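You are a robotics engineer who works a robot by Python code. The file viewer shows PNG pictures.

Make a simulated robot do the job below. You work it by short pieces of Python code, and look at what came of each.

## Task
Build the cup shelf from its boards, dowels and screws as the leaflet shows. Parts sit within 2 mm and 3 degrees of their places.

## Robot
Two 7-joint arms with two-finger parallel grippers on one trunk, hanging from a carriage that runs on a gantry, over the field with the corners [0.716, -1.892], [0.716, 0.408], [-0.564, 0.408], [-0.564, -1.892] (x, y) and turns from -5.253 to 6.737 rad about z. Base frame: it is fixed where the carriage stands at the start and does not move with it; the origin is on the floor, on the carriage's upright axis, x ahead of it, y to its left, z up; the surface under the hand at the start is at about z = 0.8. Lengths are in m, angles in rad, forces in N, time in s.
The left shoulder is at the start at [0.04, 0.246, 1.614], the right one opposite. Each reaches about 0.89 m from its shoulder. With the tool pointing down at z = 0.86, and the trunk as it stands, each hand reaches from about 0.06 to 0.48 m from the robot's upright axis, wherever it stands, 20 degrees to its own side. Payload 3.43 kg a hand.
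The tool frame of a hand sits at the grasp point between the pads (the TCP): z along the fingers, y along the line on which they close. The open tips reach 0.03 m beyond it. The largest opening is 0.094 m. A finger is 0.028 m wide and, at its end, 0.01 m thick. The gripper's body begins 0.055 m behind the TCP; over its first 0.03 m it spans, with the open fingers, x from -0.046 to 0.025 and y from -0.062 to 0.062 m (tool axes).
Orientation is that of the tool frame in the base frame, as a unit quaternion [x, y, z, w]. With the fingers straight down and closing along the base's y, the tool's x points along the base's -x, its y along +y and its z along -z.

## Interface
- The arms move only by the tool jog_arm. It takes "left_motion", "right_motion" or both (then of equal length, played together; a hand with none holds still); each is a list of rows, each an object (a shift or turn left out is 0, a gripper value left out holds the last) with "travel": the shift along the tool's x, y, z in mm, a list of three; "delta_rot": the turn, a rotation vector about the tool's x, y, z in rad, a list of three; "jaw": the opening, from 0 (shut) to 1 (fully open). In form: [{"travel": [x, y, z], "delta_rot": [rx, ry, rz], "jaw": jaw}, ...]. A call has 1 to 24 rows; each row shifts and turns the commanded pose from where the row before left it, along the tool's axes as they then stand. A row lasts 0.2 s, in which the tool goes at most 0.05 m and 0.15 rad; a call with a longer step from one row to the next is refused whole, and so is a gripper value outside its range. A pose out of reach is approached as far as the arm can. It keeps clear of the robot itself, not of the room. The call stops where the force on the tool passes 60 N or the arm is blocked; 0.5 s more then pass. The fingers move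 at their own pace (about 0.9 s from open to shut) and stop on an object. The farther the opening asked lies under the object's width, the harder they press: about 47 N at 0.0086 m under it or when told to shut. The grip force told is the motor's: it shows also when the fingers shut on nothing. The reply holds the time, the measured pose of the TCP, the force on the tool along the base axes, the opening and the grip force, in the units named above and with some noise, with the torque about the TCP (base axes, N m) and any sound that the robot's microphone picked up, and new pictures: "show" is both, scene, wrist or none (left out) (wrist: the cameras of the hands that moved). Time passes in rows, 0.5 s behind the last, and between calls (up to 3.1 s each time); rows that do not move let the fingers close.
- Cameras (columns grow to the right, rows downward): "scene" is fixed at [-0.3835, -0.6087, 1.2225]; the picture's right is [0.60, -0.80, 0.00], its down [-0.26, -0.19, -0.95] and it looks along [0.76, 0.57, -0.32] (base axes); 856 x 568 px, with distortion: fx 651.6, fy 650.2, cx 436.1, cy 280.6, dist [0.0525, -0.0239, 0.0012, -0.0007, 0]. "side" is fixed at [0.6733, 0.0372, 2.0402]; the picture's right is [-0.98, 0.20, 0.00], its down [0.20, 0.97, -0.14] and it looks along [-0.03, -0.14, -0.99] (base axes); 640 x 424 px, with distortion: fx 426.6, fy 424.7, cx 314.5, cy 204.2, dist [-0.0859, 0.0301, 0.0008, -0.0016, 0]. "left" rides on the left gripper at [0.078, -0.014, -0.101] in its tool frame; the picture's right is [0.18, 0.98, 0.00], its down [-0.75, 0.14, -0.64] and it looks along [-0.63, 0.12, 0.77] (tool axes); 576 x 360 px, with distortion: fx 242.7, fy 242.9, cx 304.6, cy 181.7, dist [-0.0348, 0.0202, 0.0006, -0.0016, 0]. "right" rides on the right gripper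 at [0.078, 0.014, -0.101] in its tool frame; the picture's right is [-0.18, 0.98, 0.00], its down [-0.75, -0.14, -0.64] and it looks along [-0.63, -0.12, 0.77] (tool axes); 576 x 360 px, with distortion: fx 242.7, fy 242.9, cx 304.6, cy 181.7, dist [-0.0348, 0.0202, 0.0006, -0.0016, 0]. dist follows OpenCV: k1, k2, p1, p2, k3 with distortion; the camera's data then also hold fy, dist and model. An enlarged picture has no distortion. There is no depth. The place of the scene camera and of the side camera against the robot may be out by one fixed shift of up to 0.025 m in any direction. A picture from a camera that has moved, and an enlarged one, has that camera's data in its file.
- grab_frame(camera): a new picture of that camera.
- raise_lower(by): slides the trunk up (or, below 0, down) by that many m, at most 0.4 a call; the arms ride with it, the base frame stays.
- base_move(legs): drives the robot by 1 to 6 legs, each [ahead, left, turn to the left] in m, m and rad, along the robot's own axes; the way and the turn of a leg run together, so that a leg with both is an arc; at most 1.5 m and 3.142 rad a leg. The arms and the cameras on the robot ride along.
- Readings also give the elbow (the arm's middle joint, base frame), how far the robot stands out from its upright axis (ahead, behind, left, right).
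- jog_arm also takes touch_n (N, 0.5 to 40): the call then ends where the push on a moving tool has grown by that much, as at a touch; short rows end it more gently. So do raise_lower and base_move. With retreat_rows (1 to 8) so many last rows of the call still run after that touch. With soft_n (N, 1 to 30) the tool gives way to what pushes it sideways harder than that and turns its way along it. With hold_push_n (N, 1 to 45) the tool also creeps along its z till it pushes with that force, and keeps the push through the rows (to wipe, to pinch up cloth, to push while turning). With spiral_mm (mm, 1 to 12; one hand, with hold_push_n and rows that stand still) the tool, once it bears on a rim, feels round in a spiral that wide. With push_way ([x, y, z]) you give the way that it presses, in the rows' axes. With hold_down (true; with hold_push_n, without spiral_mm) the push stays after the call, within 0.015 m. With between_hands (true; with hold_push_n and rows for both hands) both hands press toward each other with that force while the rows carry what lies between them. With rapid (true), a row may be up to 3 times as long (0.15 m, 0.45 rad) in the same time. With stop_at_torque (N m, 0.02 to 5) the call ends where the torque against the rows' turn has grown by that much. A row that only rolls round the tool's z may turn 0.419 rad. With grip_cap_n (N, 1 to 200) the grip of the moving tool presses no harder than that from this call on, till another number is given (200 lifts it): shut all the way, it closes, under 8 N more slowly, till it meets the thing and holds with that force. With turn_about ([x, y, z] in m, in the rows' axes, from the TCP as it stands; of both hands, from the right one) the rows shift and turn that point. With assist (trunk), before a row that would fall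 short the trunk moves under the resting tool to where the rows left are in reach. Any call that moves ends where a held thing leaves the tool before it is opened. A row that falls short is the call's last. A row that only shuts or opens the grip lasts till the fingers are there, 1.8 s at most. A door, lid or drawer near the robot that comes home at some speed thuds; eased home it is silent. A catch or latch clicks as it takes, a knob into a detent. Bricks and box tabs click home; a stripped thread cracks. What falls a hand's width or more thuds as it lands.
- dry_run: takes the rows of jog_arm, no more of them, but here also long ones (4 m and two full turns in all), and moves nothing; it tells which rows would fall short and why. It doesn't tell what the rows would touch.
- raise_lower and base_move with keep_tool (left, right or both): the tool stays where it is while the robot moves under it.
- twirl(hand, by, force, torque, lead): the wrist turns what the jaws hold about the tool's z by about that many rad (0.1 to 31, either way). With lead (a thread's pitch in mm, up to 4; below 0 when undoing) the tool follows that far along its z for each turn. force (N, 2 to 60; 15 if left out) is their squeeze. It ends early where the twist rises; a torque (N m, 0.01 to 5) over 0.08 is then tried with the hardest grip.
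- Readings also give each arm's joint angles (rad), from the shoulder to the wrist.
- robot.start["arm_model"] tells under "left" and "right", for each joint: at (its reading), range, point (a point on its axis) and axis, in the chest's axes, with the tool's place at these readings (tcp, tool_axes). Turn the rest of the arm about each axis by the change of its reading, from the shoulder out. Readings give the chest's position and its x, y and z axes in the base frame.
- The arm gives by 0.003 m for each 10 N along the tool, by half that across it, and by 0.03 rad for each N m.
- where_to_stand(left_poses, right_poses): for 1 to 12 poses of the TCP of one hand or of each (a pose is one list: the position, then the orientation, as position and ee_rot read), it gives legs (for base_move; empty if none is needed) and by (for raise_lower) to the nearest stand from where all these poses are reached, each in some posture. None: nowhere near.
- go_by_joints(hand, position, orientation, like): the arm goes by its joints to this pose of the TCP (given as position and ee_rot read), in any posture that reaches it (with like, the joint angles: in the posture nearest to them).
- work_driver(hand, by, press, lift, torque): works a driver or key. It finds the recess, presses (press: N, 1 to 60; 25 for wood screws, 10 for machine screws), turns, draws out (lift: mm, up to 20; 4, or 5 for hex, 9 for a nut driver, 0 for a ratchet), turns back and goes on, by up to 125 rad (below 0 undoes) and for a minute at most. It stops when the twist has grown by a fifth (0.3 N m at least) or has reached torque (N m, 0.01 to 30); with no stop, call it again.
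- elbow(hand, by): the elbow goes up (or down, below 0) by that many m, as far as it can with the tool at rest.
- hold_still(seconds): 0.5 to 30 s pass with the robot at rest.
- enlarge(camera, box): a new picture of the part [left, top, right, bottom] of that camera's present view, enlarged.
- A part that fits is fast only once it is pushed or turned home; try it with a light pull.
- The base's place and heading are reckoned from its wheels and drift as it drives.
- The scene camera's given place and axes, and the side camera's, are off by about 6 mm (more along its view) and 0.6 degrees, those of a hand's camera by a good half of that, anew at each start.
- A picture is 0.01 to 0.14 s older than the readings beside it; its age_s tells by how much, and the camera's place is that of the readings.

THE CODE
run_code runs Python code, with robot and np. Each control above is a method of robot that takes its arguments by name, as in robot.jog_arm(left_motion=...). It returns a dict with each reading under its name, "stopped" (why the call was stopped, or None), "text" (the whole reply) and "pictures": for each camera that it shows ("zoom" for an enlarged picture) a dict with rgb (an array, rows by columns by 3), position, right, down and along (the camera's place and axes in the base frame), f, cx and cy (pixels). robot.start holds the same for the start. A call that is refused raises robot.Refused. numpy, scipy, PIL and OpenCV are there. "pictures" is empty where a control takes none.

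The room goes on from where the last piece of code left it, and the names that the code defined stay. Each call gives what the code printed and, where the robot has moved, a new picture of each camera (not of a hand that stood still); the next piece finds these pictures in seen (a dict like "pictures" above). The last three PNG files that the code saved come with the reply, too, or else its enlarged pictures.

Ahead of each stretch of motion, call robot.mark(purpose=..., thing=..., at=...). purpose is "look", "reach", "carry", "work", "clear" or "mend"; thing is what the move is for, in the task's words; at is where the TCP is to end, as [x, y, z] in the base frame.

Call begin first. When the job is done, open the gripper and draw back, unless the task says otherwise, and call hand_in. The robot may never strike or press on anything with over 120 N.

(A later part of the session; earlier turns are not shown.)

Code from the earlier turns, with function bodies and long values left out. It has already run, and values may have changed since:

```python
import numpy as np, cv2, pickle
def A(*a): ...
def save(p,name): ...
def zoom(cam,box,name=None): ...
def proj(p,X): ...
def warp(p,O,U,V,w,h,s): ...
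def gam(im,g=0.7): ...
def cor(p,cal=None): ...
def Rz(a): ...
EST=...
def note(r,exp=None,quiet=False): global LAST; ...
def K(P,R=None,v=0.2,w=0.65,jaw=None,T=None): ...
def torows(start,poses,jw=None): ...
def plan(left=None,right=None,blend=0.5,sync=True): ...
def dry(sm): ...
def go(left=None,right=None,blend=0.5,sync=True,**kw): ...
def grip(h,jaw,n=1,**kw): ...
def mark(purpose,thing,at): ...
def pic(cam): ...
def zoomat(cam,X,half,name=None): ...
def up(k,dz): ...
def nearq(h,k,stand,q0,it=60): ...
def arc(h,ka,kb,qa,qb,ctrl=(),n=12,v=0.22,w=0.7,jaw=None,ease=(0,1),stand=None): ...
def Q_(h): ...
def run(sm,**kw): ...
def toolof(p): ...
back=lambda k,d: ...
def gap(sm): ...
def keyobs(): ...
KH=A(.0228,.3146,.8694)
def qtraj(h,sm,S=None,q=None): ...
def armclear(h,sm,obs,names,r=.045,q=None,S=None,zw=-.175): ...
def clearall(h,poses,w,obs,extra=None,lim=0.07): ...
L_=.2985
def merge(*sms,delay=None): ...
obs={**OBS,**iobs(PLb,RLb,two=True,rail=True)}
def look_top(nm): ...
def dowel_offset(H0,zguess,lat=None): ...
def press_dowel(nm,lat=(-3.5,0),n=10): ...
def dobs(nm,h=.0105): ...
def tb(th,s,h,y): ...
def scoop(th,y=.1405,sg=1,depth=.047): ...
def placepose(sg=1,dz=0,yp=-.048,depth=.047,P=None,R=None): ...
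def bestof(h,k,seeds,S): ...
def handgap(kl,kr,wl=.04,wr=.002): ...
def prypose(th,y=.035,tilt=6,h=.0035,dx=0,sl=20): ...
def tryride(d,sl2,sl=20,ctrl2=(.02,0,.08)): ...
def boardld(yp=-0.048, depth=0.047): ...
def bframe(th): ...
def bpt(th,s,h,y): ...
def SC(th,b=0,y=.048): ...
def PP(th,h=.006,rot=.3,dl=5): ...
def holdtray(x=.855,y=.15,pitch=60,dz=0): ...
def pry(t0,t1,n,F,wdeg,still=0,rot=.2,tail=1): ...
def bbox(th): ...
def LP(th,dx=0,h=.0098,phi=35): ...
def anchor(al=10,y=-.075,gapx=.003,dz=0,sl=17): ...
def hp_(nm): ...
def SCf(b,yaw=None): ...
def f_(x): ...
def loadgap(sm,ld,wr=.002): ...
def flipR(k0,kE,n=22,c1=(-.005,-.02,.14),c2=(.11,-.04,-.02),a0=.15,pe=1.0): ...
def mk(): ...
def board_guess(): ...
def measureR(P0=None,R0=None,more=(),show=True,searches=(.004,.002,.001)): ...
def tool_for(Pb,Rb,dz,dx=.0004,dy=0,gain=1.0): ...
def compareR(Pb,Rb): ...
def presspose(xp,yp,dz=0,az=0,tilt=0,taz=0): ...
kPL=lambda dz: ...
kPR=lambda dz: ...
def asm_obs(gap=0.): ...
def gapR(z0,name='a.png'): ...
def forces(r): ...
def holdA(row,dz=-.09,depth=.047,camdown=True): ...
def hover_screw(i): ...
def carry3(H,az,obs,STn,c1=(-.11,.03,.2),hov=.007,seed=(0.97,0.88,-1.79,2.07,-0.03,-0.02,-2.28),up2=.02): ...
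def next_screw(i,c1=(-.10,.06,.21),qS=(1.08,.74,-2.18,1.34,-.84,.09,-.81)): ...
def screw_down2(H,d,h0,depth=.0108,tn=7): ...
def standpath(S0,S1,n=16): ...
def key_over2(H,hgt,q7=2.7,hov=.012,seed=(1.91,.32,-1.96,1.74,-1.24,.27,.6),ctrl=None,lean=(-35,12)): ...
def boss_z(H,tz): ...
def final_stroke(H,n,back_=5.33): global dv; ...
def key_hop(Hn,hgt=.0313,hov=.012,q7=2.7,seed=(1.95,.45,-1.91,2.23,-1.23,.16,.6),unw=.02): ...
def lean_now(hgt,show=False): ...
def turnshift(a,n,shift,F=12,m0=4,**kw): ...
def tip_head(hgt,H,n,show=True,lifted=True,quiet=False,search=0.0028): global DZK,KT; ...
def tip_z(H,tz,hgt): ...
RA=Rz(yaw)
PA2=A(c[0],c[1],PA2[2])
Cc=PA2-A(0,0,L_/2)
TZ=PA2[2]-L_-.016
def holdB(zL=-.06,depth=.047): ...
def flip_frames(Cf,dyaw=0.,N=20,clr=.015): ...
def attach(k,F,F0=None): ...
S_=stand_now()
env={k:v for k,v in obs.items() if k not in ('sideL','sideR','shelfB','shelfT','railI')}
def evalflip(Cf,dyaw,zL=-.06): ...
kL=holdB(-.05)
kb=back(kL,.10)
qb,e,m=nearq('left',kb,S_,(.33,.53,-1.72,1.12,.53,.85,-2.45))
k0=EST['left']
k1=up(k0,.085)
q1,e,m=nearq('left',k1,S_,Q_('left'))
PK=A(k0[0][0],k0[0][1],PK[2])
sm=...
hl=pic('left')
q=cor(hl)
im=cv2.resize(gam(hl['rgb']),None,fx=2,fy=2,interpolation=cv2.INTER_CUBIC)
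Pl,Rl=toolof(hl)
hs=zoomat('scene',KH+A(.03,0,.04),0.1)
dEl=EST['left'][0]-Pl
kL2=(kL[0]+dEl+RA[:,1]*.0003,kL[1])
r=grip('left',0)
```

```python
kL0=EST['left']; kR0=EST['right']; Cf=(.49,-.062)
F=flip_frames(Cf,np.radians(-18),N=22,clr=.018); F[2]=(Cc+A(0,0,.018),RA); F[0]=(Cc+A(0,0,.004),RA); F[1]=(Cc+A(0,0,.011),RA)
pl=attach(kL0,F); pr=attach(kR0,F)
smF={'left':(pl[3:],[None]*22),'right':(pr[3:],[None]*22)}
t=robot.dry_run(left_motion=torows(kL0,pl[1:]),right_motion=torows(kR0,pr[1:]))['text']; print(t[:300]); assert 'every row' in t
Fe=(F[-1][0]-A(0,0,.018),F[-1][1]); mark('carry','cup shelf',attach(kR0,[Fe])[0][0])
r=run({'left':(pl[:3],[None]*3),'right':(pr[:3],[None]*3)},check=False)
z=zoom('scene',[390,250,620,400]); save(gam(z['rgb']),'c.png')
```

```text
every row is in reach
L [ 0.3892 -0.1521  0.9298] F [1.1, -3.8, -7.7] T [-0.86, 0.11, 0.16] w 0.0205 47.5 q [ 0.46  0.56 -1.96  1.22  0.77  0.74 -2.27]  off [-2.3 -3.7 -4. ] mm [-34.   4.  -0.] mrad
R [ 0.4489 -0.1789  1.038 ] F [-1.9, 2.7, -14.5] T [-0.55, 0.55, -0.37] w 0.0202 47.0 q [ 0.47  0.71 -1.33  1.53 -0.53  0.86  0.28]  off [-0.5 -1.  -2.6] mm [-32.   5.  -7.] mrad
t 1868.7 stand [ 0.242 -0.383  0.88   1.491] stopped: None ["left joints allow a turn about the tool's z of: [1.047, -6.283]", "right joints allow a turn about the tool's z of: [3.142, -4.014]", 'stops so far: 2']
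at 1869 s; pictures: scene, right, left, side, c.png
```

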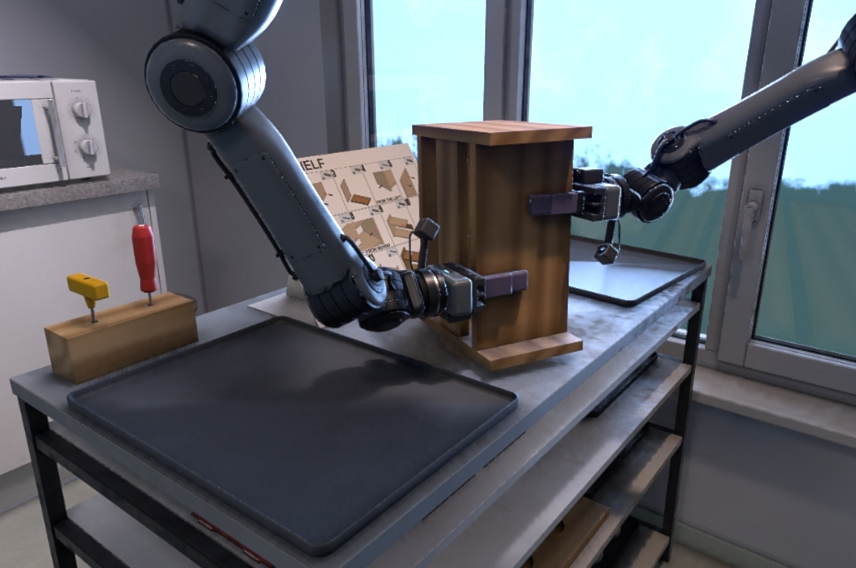

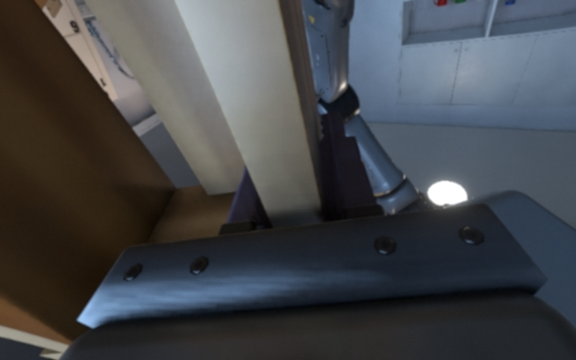

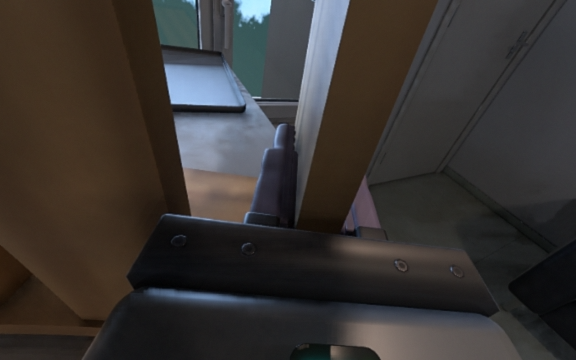

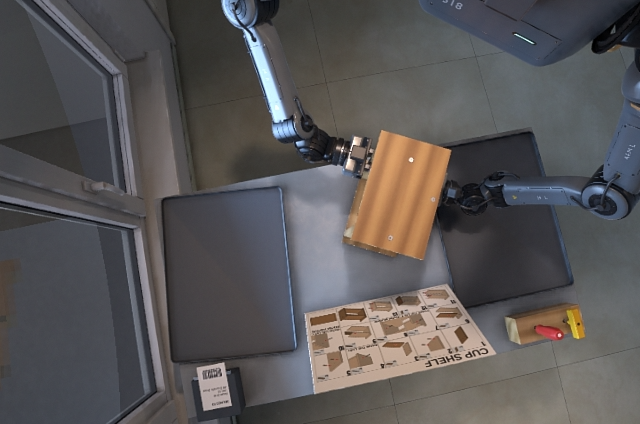

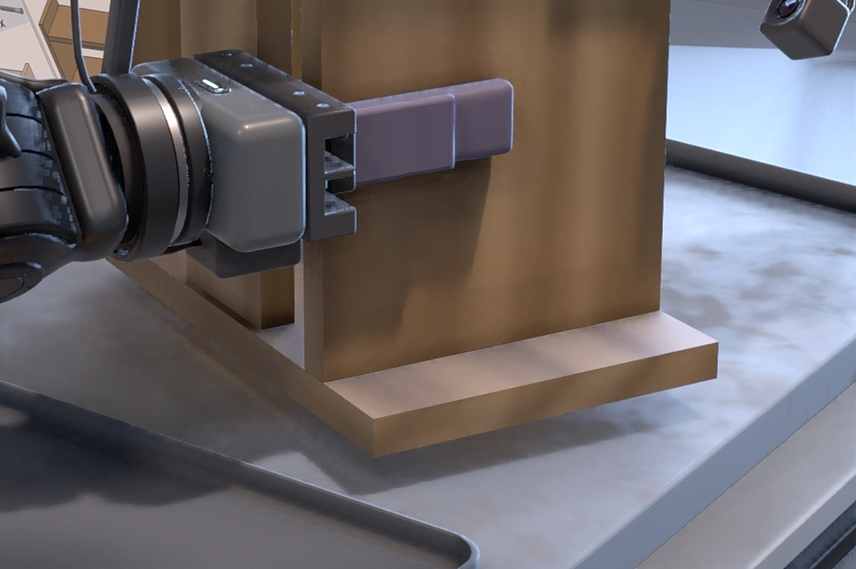

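```python
rl=torows(pl[2],pl[3:]); rr_=torows(pr[2],pr[3:])
r=note(robot.jog_arm(left_motion=rl,right_motion=rr_))
print('off L',(A(*r['left_position'])-pl[-1][0])*1e3,'off R',(A(*r['right_position'])-pr[-1][0])*1e3)
cz=zoomat('scene',A(Cf[0],Cf[1],.9),.26); save(gam(cz['rgb']),'c.png')
```

```text
L [ 0.4314 -0.0748  1.0192] F [0.8, 2.5, -9.1] T [-0.16, -0.42, 0.13] w 0.0205 46.1 q [ 0.72  0.7  -1.76  1.37  0.13  0.96 -0.88] 
R [ 0.5526 -0.0439  1.0197] F [0.1, -0.7, -13.0] T [0.21, -0.03, 0.03] w 0.0202 47.0 q [ 0.44  0.44 -0.9   1.11 -0.73  0.75  1.72] 
t 1873.5 stand [ 0.243 -0.383  0.88   1.49 ] stopped: None ["left joints allow a turn about the tool's z of: [2.793, -4.887]", "right joints allow a turn about the tool's z of: [1.745, -6.109]", 'stops so far: 2']
off L [-0.8667 -1.989  -0.7652] off R [-1.1258 -0.78   -0.2745]
at 1874 s; pictures: scene, right, left, side, c.png
```

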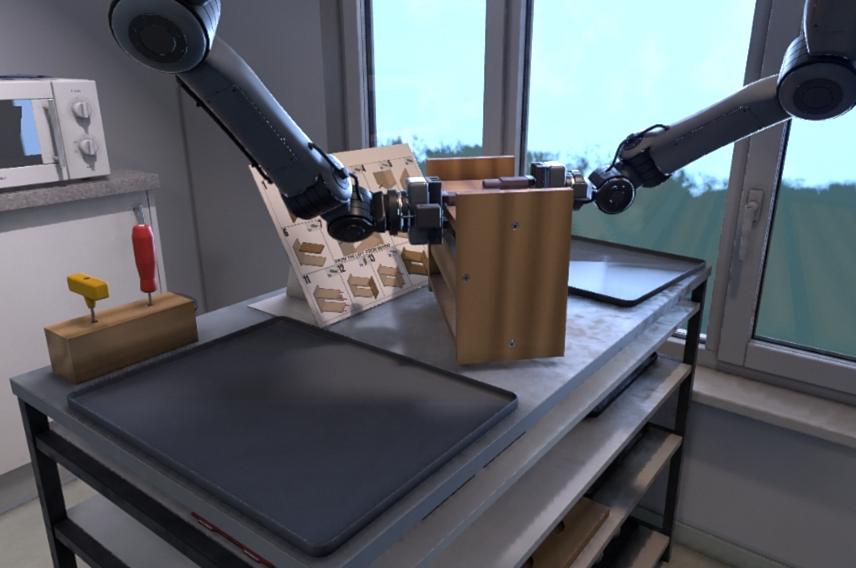

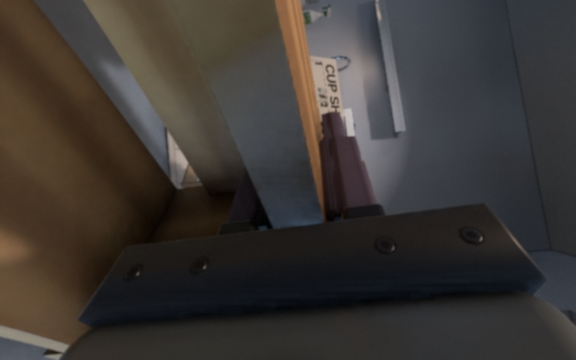

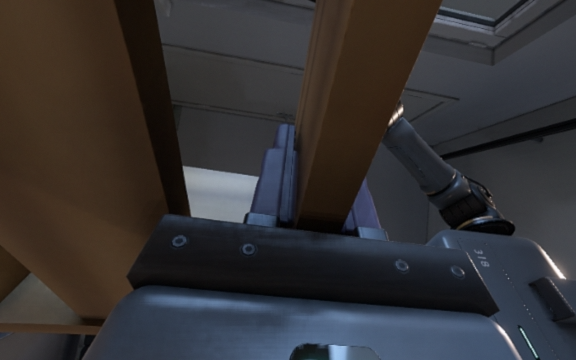

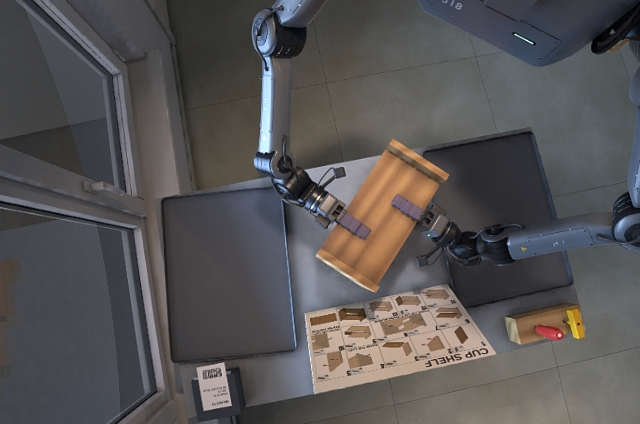

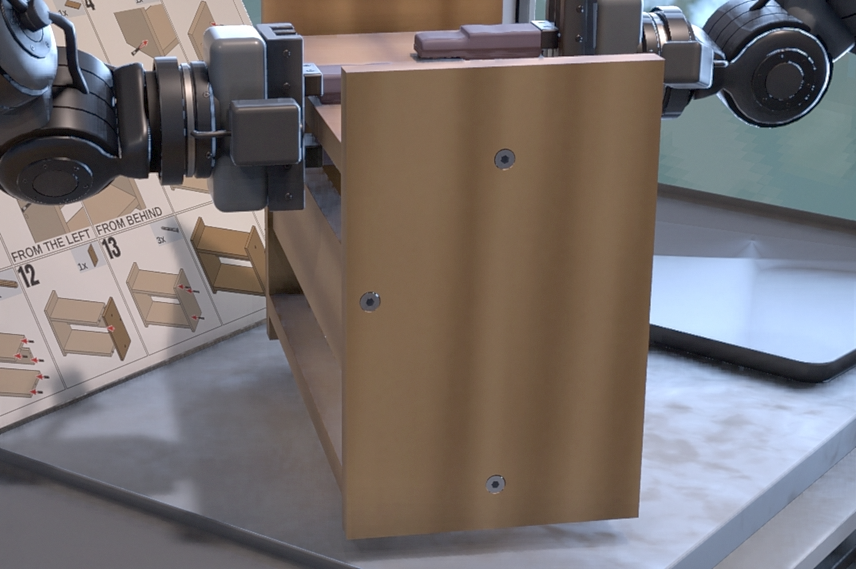

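```python
steps=[4,4,3,2,1.5,1.2,1.,1.,1.,1.,1.]
def downrows(h): R=EST[h][1]; return [{'travel':[float(x) for x in R.T@A(0,0,-s)]} for s in steps]
r=note(robot.jog_arm(left_motion=downrows('left'),right_motion=downrows('right'),touch_n=11))
cz=zoomat('scene',A(Cf[0],Cf[1],.9),.26); save(gam(cz['rgb']),'c.png')
```

```text
L [ 0.4307 -0.0742  1.0029] F [0.5, -0.2, -8.4] T [-0.39, -0.24, 0.17] w 0.0205 47.0 q [ 0.7   0.66 -1.76  1.31  0.13  0.98 -0.88] 
R [ 0.5522 -0.0431  1.0037] F [0.9, 0.3, -10.6] T [0.35, 0.24, -0.17] w 0.0202 47.0 q [ 0.46  0.41 -0.93  1.02 -0.73  0.8   1.69] 
t 1876.2 stand [ 0.243 -0.383  0.88   1.49 ] stopped: stopped in row 10 (left hand): the force on the tool changed by as much as was asked; the commanded pose now lies on the row's line, as far along as the tool got ["left joints allow a turn about the tool's z of: [2.793, -4.887]", "right joints allow a turn about the tool's z of: [1.92, -6.283]", 'stops so far: 2', "stopped in row 10 (left hand): the force on the tool changed by as much as was asked; the commanded pose now lies on the row's line, as far along as the tool got"]
at 1876 s; pictures: scene, right, left, side, c.png
```

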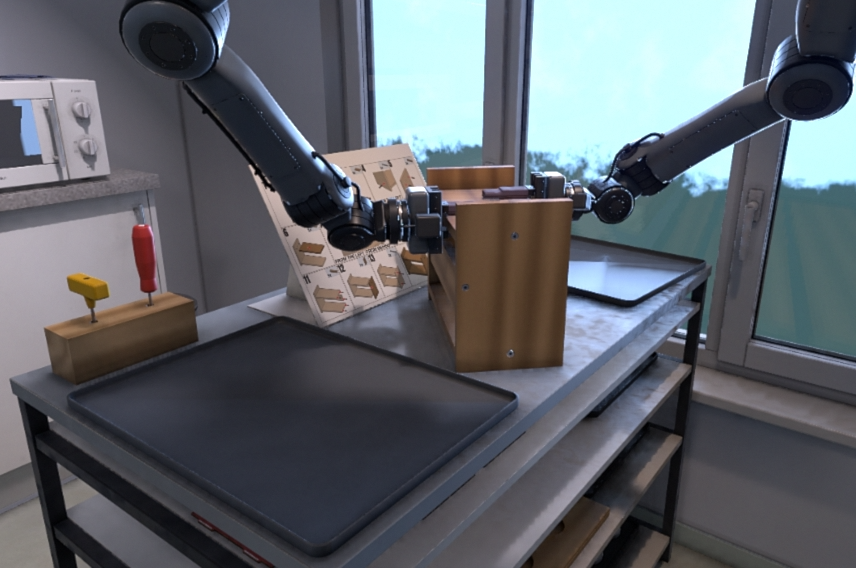

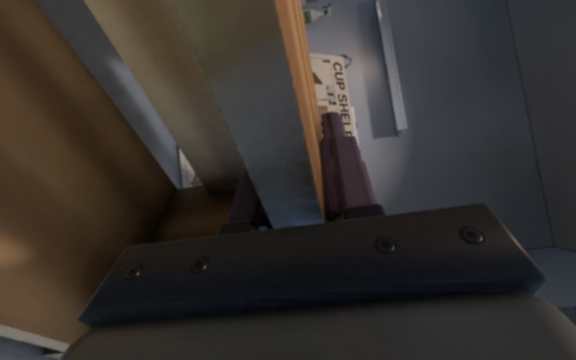

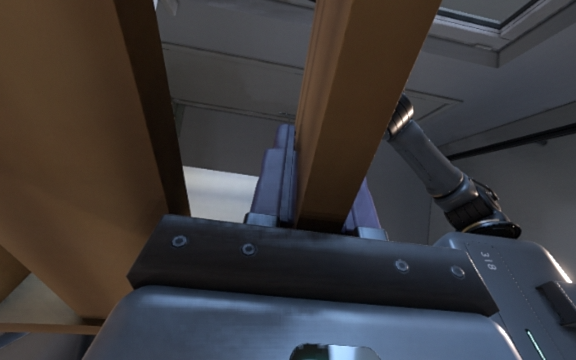

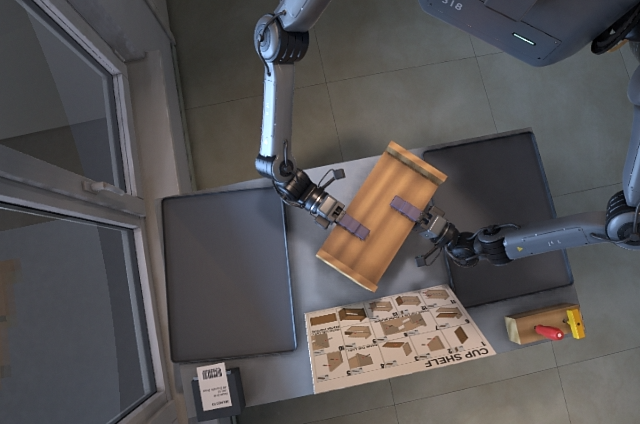

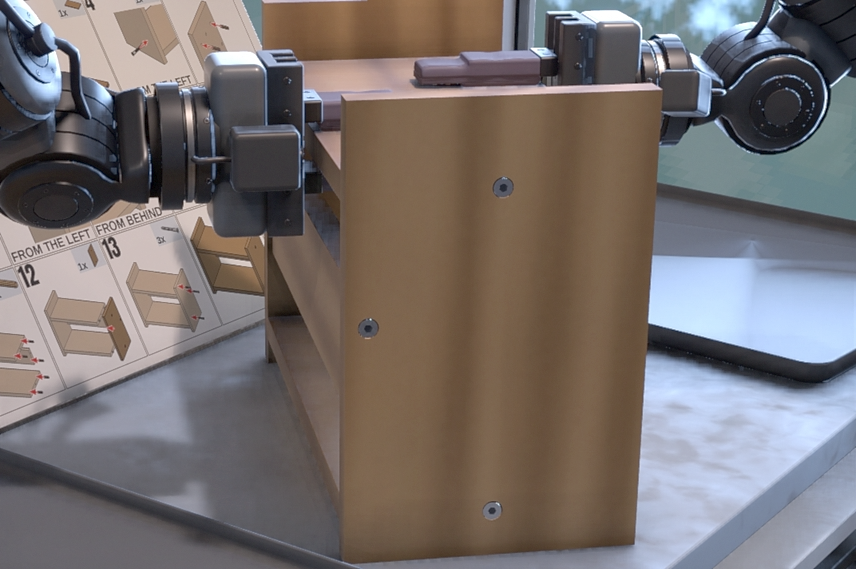

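```python
steps=[.7,.7,.6,0,0]
r=note(robot.jog_arm(left_motion=downrows('left'),right_motion=downrows('right')))
print(r.get('left_mean force'),r.get('right_mean force'))
```

```text
L [ 0.432  -0.0742  1.0022] F [-1.9, -1.7, 1.7] T [0.05, 0.19, 0.32] w 0.0205 47.2 q [ 0.7   0.66 -1.76  1.32  0.13  0.98 -0.88] 
R [ 0.5532 -0.0441  1.0037] F [1.1, -2.9, -5.9] T [0.23, 0.17, -0.04] w 0.0202 46.9 q [ 0.46  0.41 -0.94  1.   -0.73  0.82  1.69] 
t 1877.3 stand [ 0.243 -0.384  0.88   1.49 ] stopped: None ["left joints allow a turn about the tool's z of: [2.793, -4.887]", "right joints allow a turn about the tool's z of: [1.92, -6.283]", 'stops so far: 2']
[-1.41, -0.88, 0.29] [1.71, -3.06, -5.93]
at 1877 s; pictures: scene, side
```

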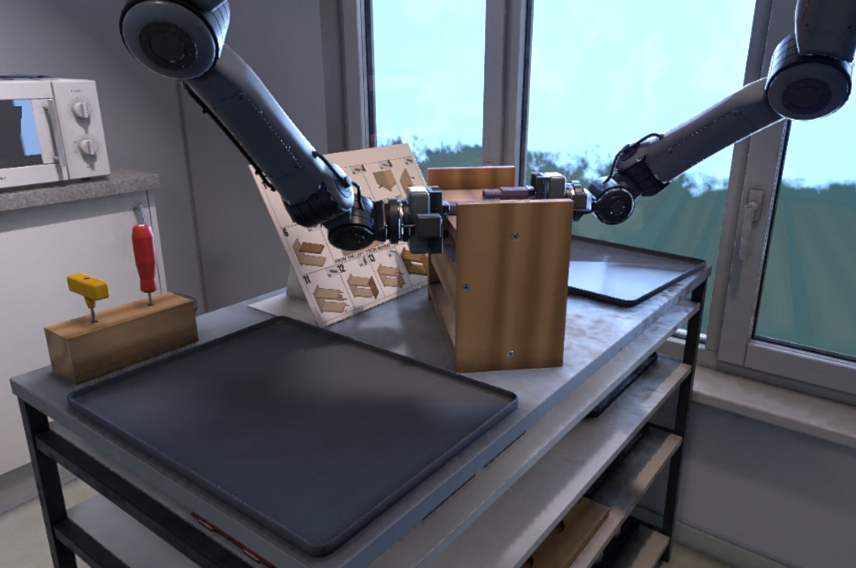

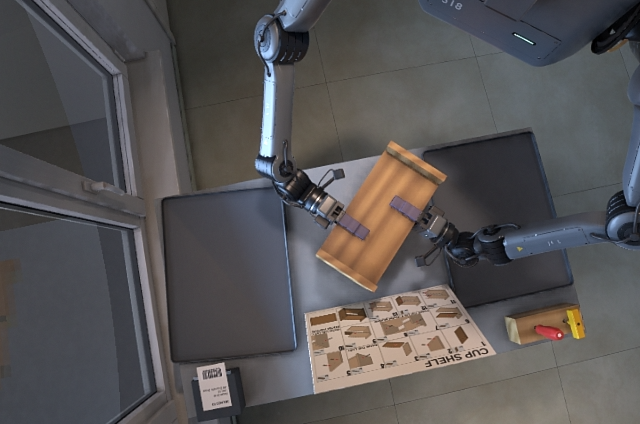

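```python
Fs=(A(Cf[0],Cf[1],TZ+.125),F[-1][1]); obs2=dict(env)
for nm,c,h in (('sideL',A(0,0,-L_/2-.008),A(.08,.125,.008)),('sideR',A(0,0,L_/2+.008),A(.08,.125,.008)),('shelfB',A(0,.0995,0),A(.08,.008,L_/2)),('shelfT',A(0,-.0785,0),A(.08,.008,L_/2)),('railI',A(-.068,.01,0),A(.008,.035,L_/2))): obs2[nm]=(Fs[0]+Fs[1]@c,Fs[1],h)
def outks(h,extra):
    k=EST[h]; k1=back(k,.10); return [K(None,None,T=0.7,jaw=0.45),K(k1,v=0.12),K((back(k,.15)[0]+extra,k[1]),v=0.14)]
sm=plan(left=outks('left',A(-.03,-.03,.06)),right=outks('right',A(0,0,.06)))
for h in ('left','right'):
    M,Q,E=qtraj(h,sm); print(h,M.min().round(2),clearall(h,sm[h][0][3:],.042,obs2),armclear(h,sm,obs2,['leaflet','red','window','sideL','sideR']))
d_=dry(sm); print(d_)
```

```text
left 0.75 {'sideL': (0.053, 0), 'shelfT': (0.008, 0), 'railI': (0.012, 0)} (0.105, 'leaflet', 8)
right 0.61 {'sideR': (0.048, 0), 'shelfT': (0.007, 0), 'railI': (0.066, 0)} (0.115, 'sideR', 0)
every row is in reach
at 1877 s; pictures: scene, side
```

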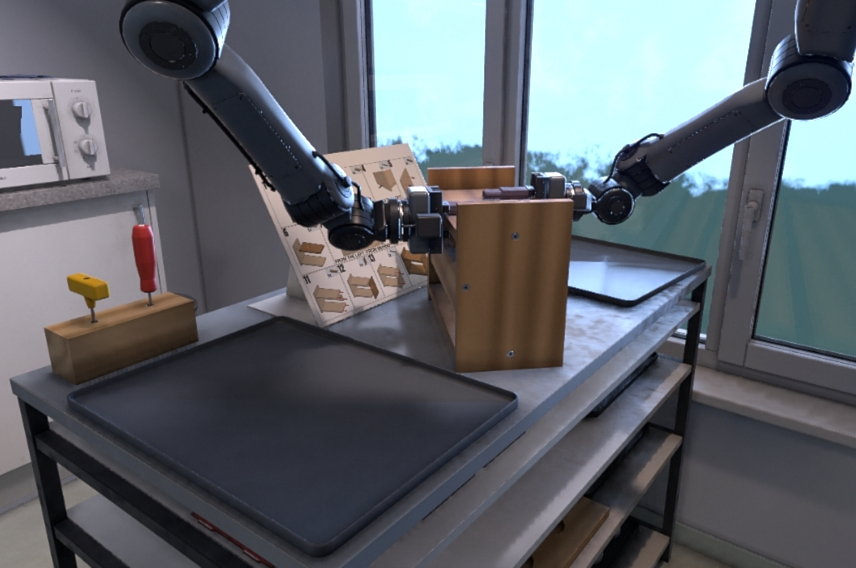

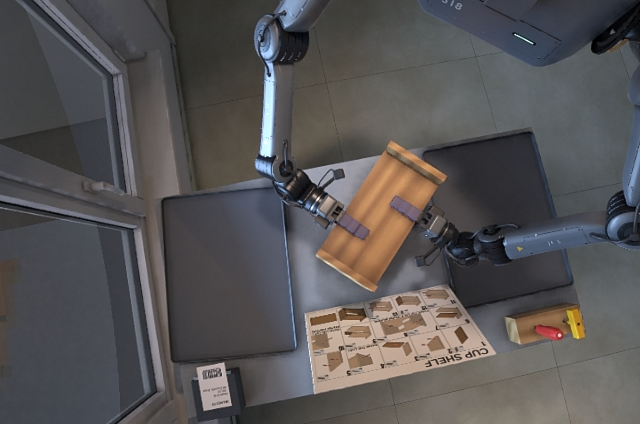

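```python
mark('clear','cup shelf',sm['right'][0][-1][0]); r=run(sm)
print([l for l in r['text'].split('\n') if 'sound' in l or 'heard' in l])
cz=zoomat('scene',A(Cf[0],Cf[1],.92),.26); save(gam(cz['rgb']),'a.png')
sz=zoomat('side',A(Cf[0],Cf[1],1.0),.24); save(cv2.resize(gam(sz['rgb']),None,fx=1.6,fy=1.6,interpolation=cv2.INTER_CUBIC),'b.png')
```

```text
L [0.2962 0.0035 1.0603] F [0.3, 0.5, -0.2] T [0.02, 0.02, 0.0] w 0.0422 0.0 q [ 0.78  1.05 -1.8   1.52  0.1   1.17 -0.91]  off [ 0.7  2.1 -1.9] mm [-3. -4. -3.] mrad
R [ 0.6548 -0.1523  1.0632] F [0.4, -0.4, 0.2] T [0.01, -0.01, 0.0] w 0.0421 0.1 q [ 0.34  0.75 -0.75  1.29 -0.86  0.89  1.74]  off [-0.8  1.4 -0.8] mm [ -5. -14.  -3.] mrad
t 1881.9 stand [ 0.243 -0.383  0.88   1.49 ] stopped: None ["left joints allow a turn about the tool's z of: [2.793, -4.887]", "right joints allow a turn about the tool's z of: [1.571, -6.109]", 'stops so far: 2']
[]
at 1882 s; pictures: scene, right, left, side, a.png, b.png
```

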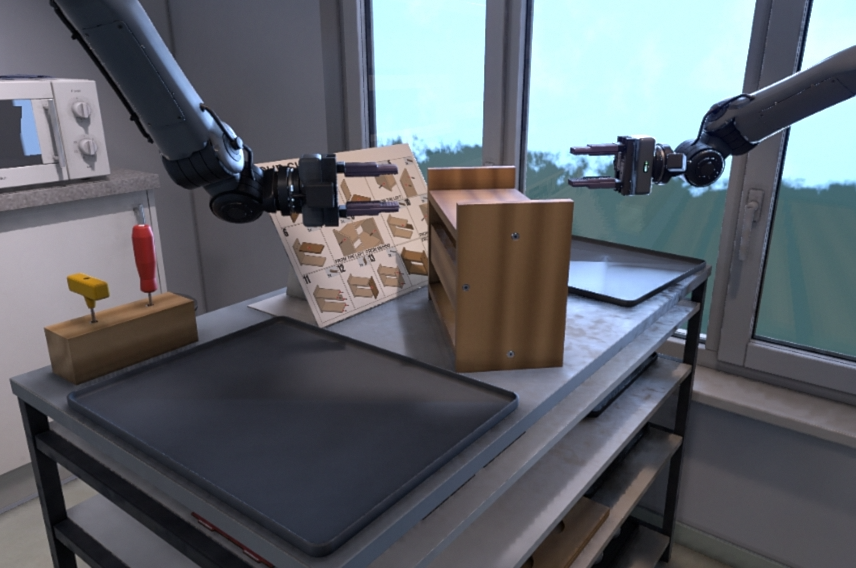

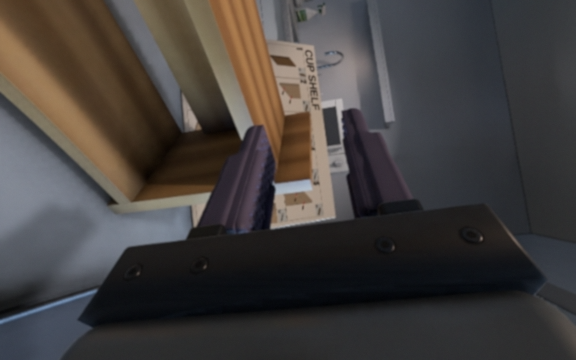

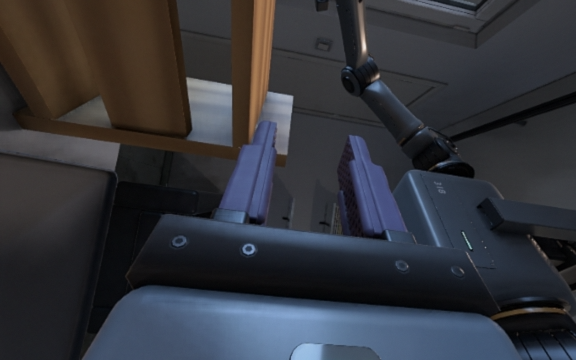

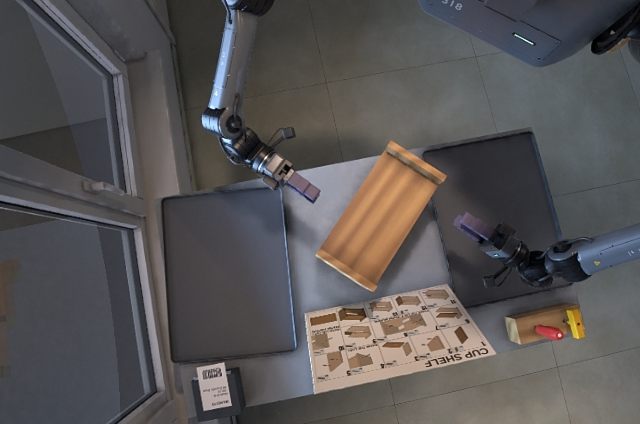

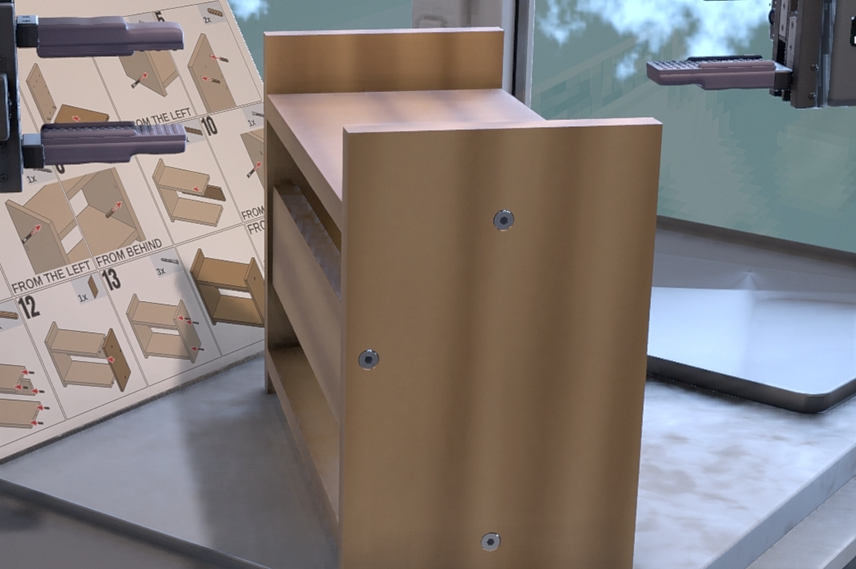

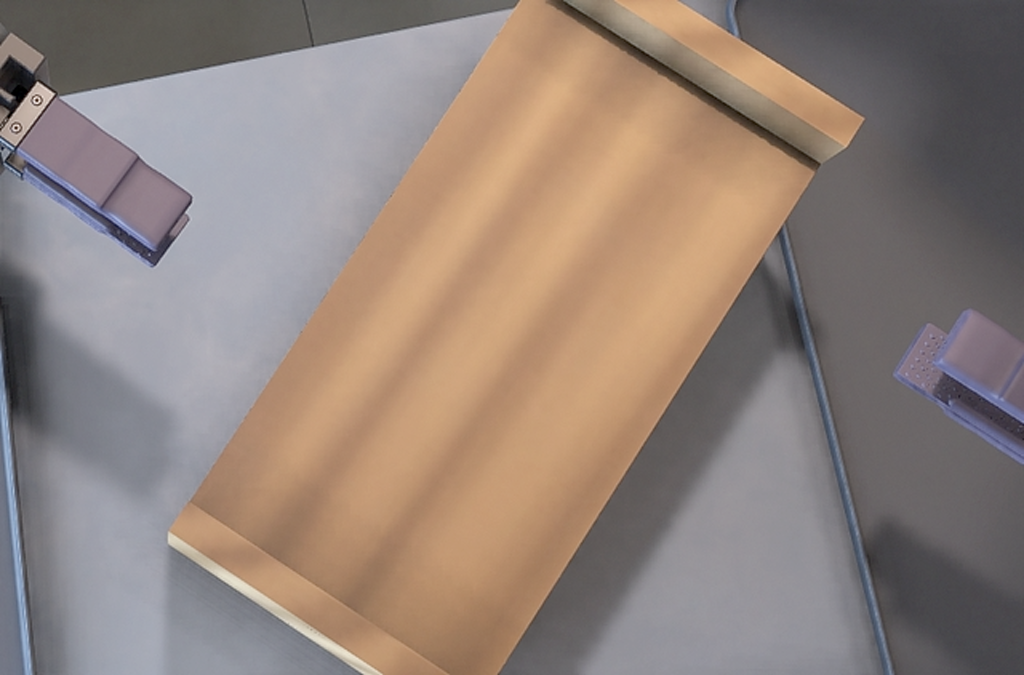

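```python
sz=zoomat('side',A(Cf[0],Cf[1],1.05),.33); q=cor(sz); Rf=Rz(np.radians(-45)); s=2.5e-4
O=A(Cf[0],Cf[1],TZ+.25)-Rf[:,1]*.19-Rf[:,0]*.10
im=warp(q,O,Rf[:,1],Rf[:,0],int(.38/s),int(.2/s),s); save(gam(im),'a.png')
ims=[]
for cam,X in (('left',Fs[0]+Fs[1]@A(-.06,-.01,-L_/2)),('right',Fs[0]+Fs[1]@A(.0,.02,L_/2))):
    ims.append(gam(zoomat(cam,X,.12)['rgb']))
save(cv2.resize(np.hstack(ims),None,fx=1.4,fy=1.4,interpolation=cv2.INTER_CUBIC),'b.png')
s0=robot.start['pictures']['side']['rgb']; s1=pic('side')['rgb']
save(cv2.resize(np.hstack([gam(s0)[110:424,130:610],gam(s1)[110:424,130:610]]),None,fx=1.7,fy=1.7,interpolation=cv2.INTER_CUBIC),'c.png')
```

```text
at 1882 s; pictures: a.png, b.png, c.png
```

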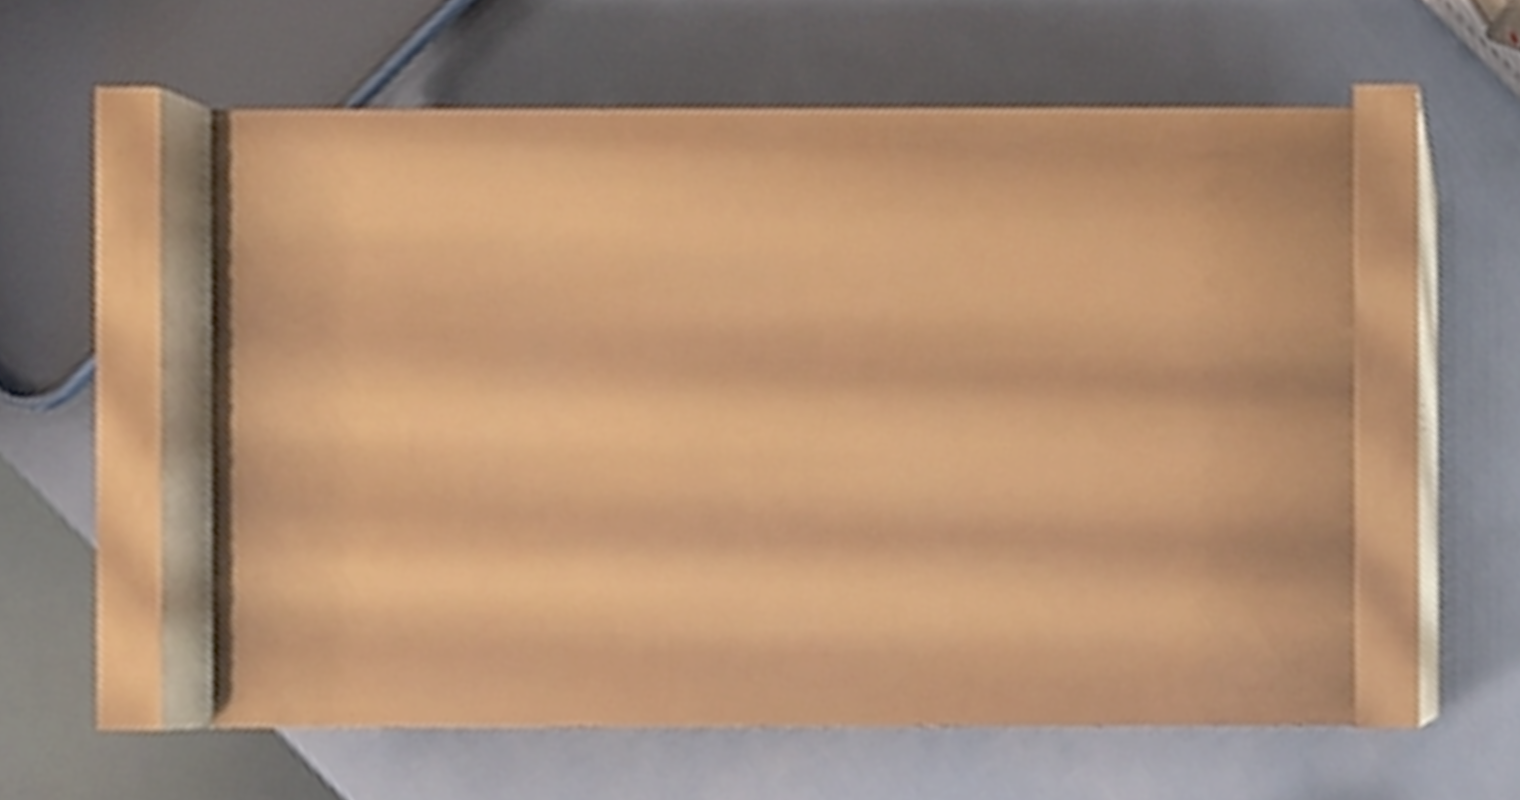

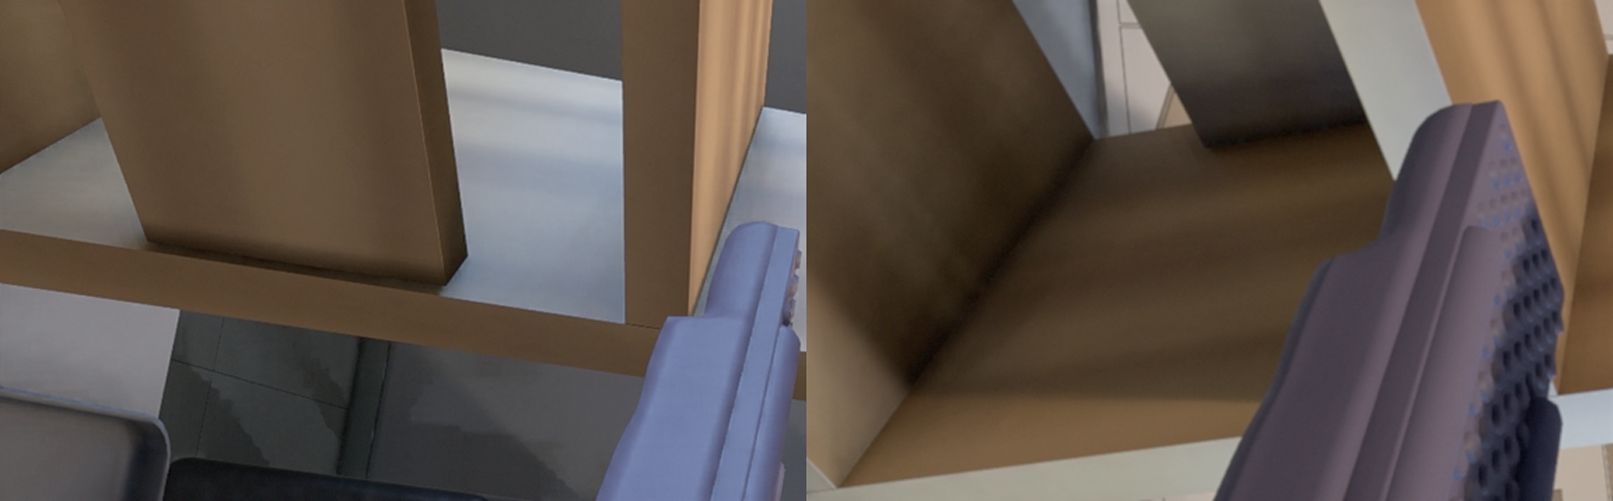

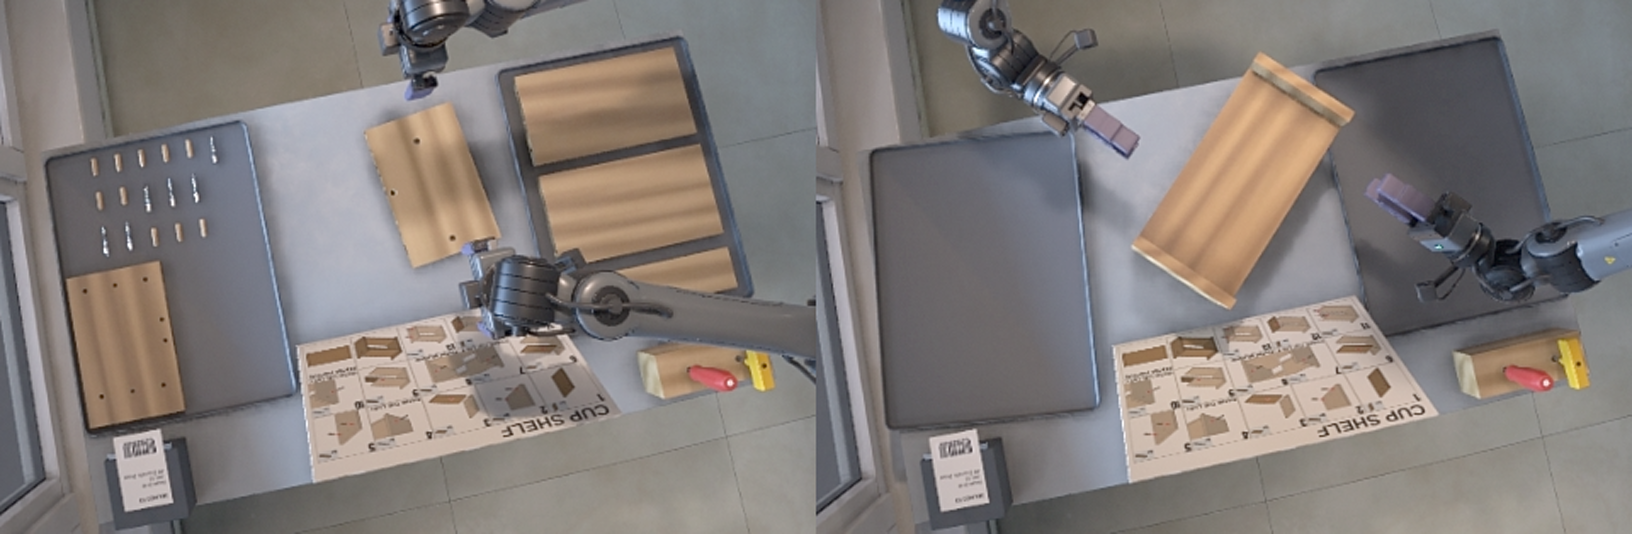

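Request:
hand_in()

```text
Handed in.
```

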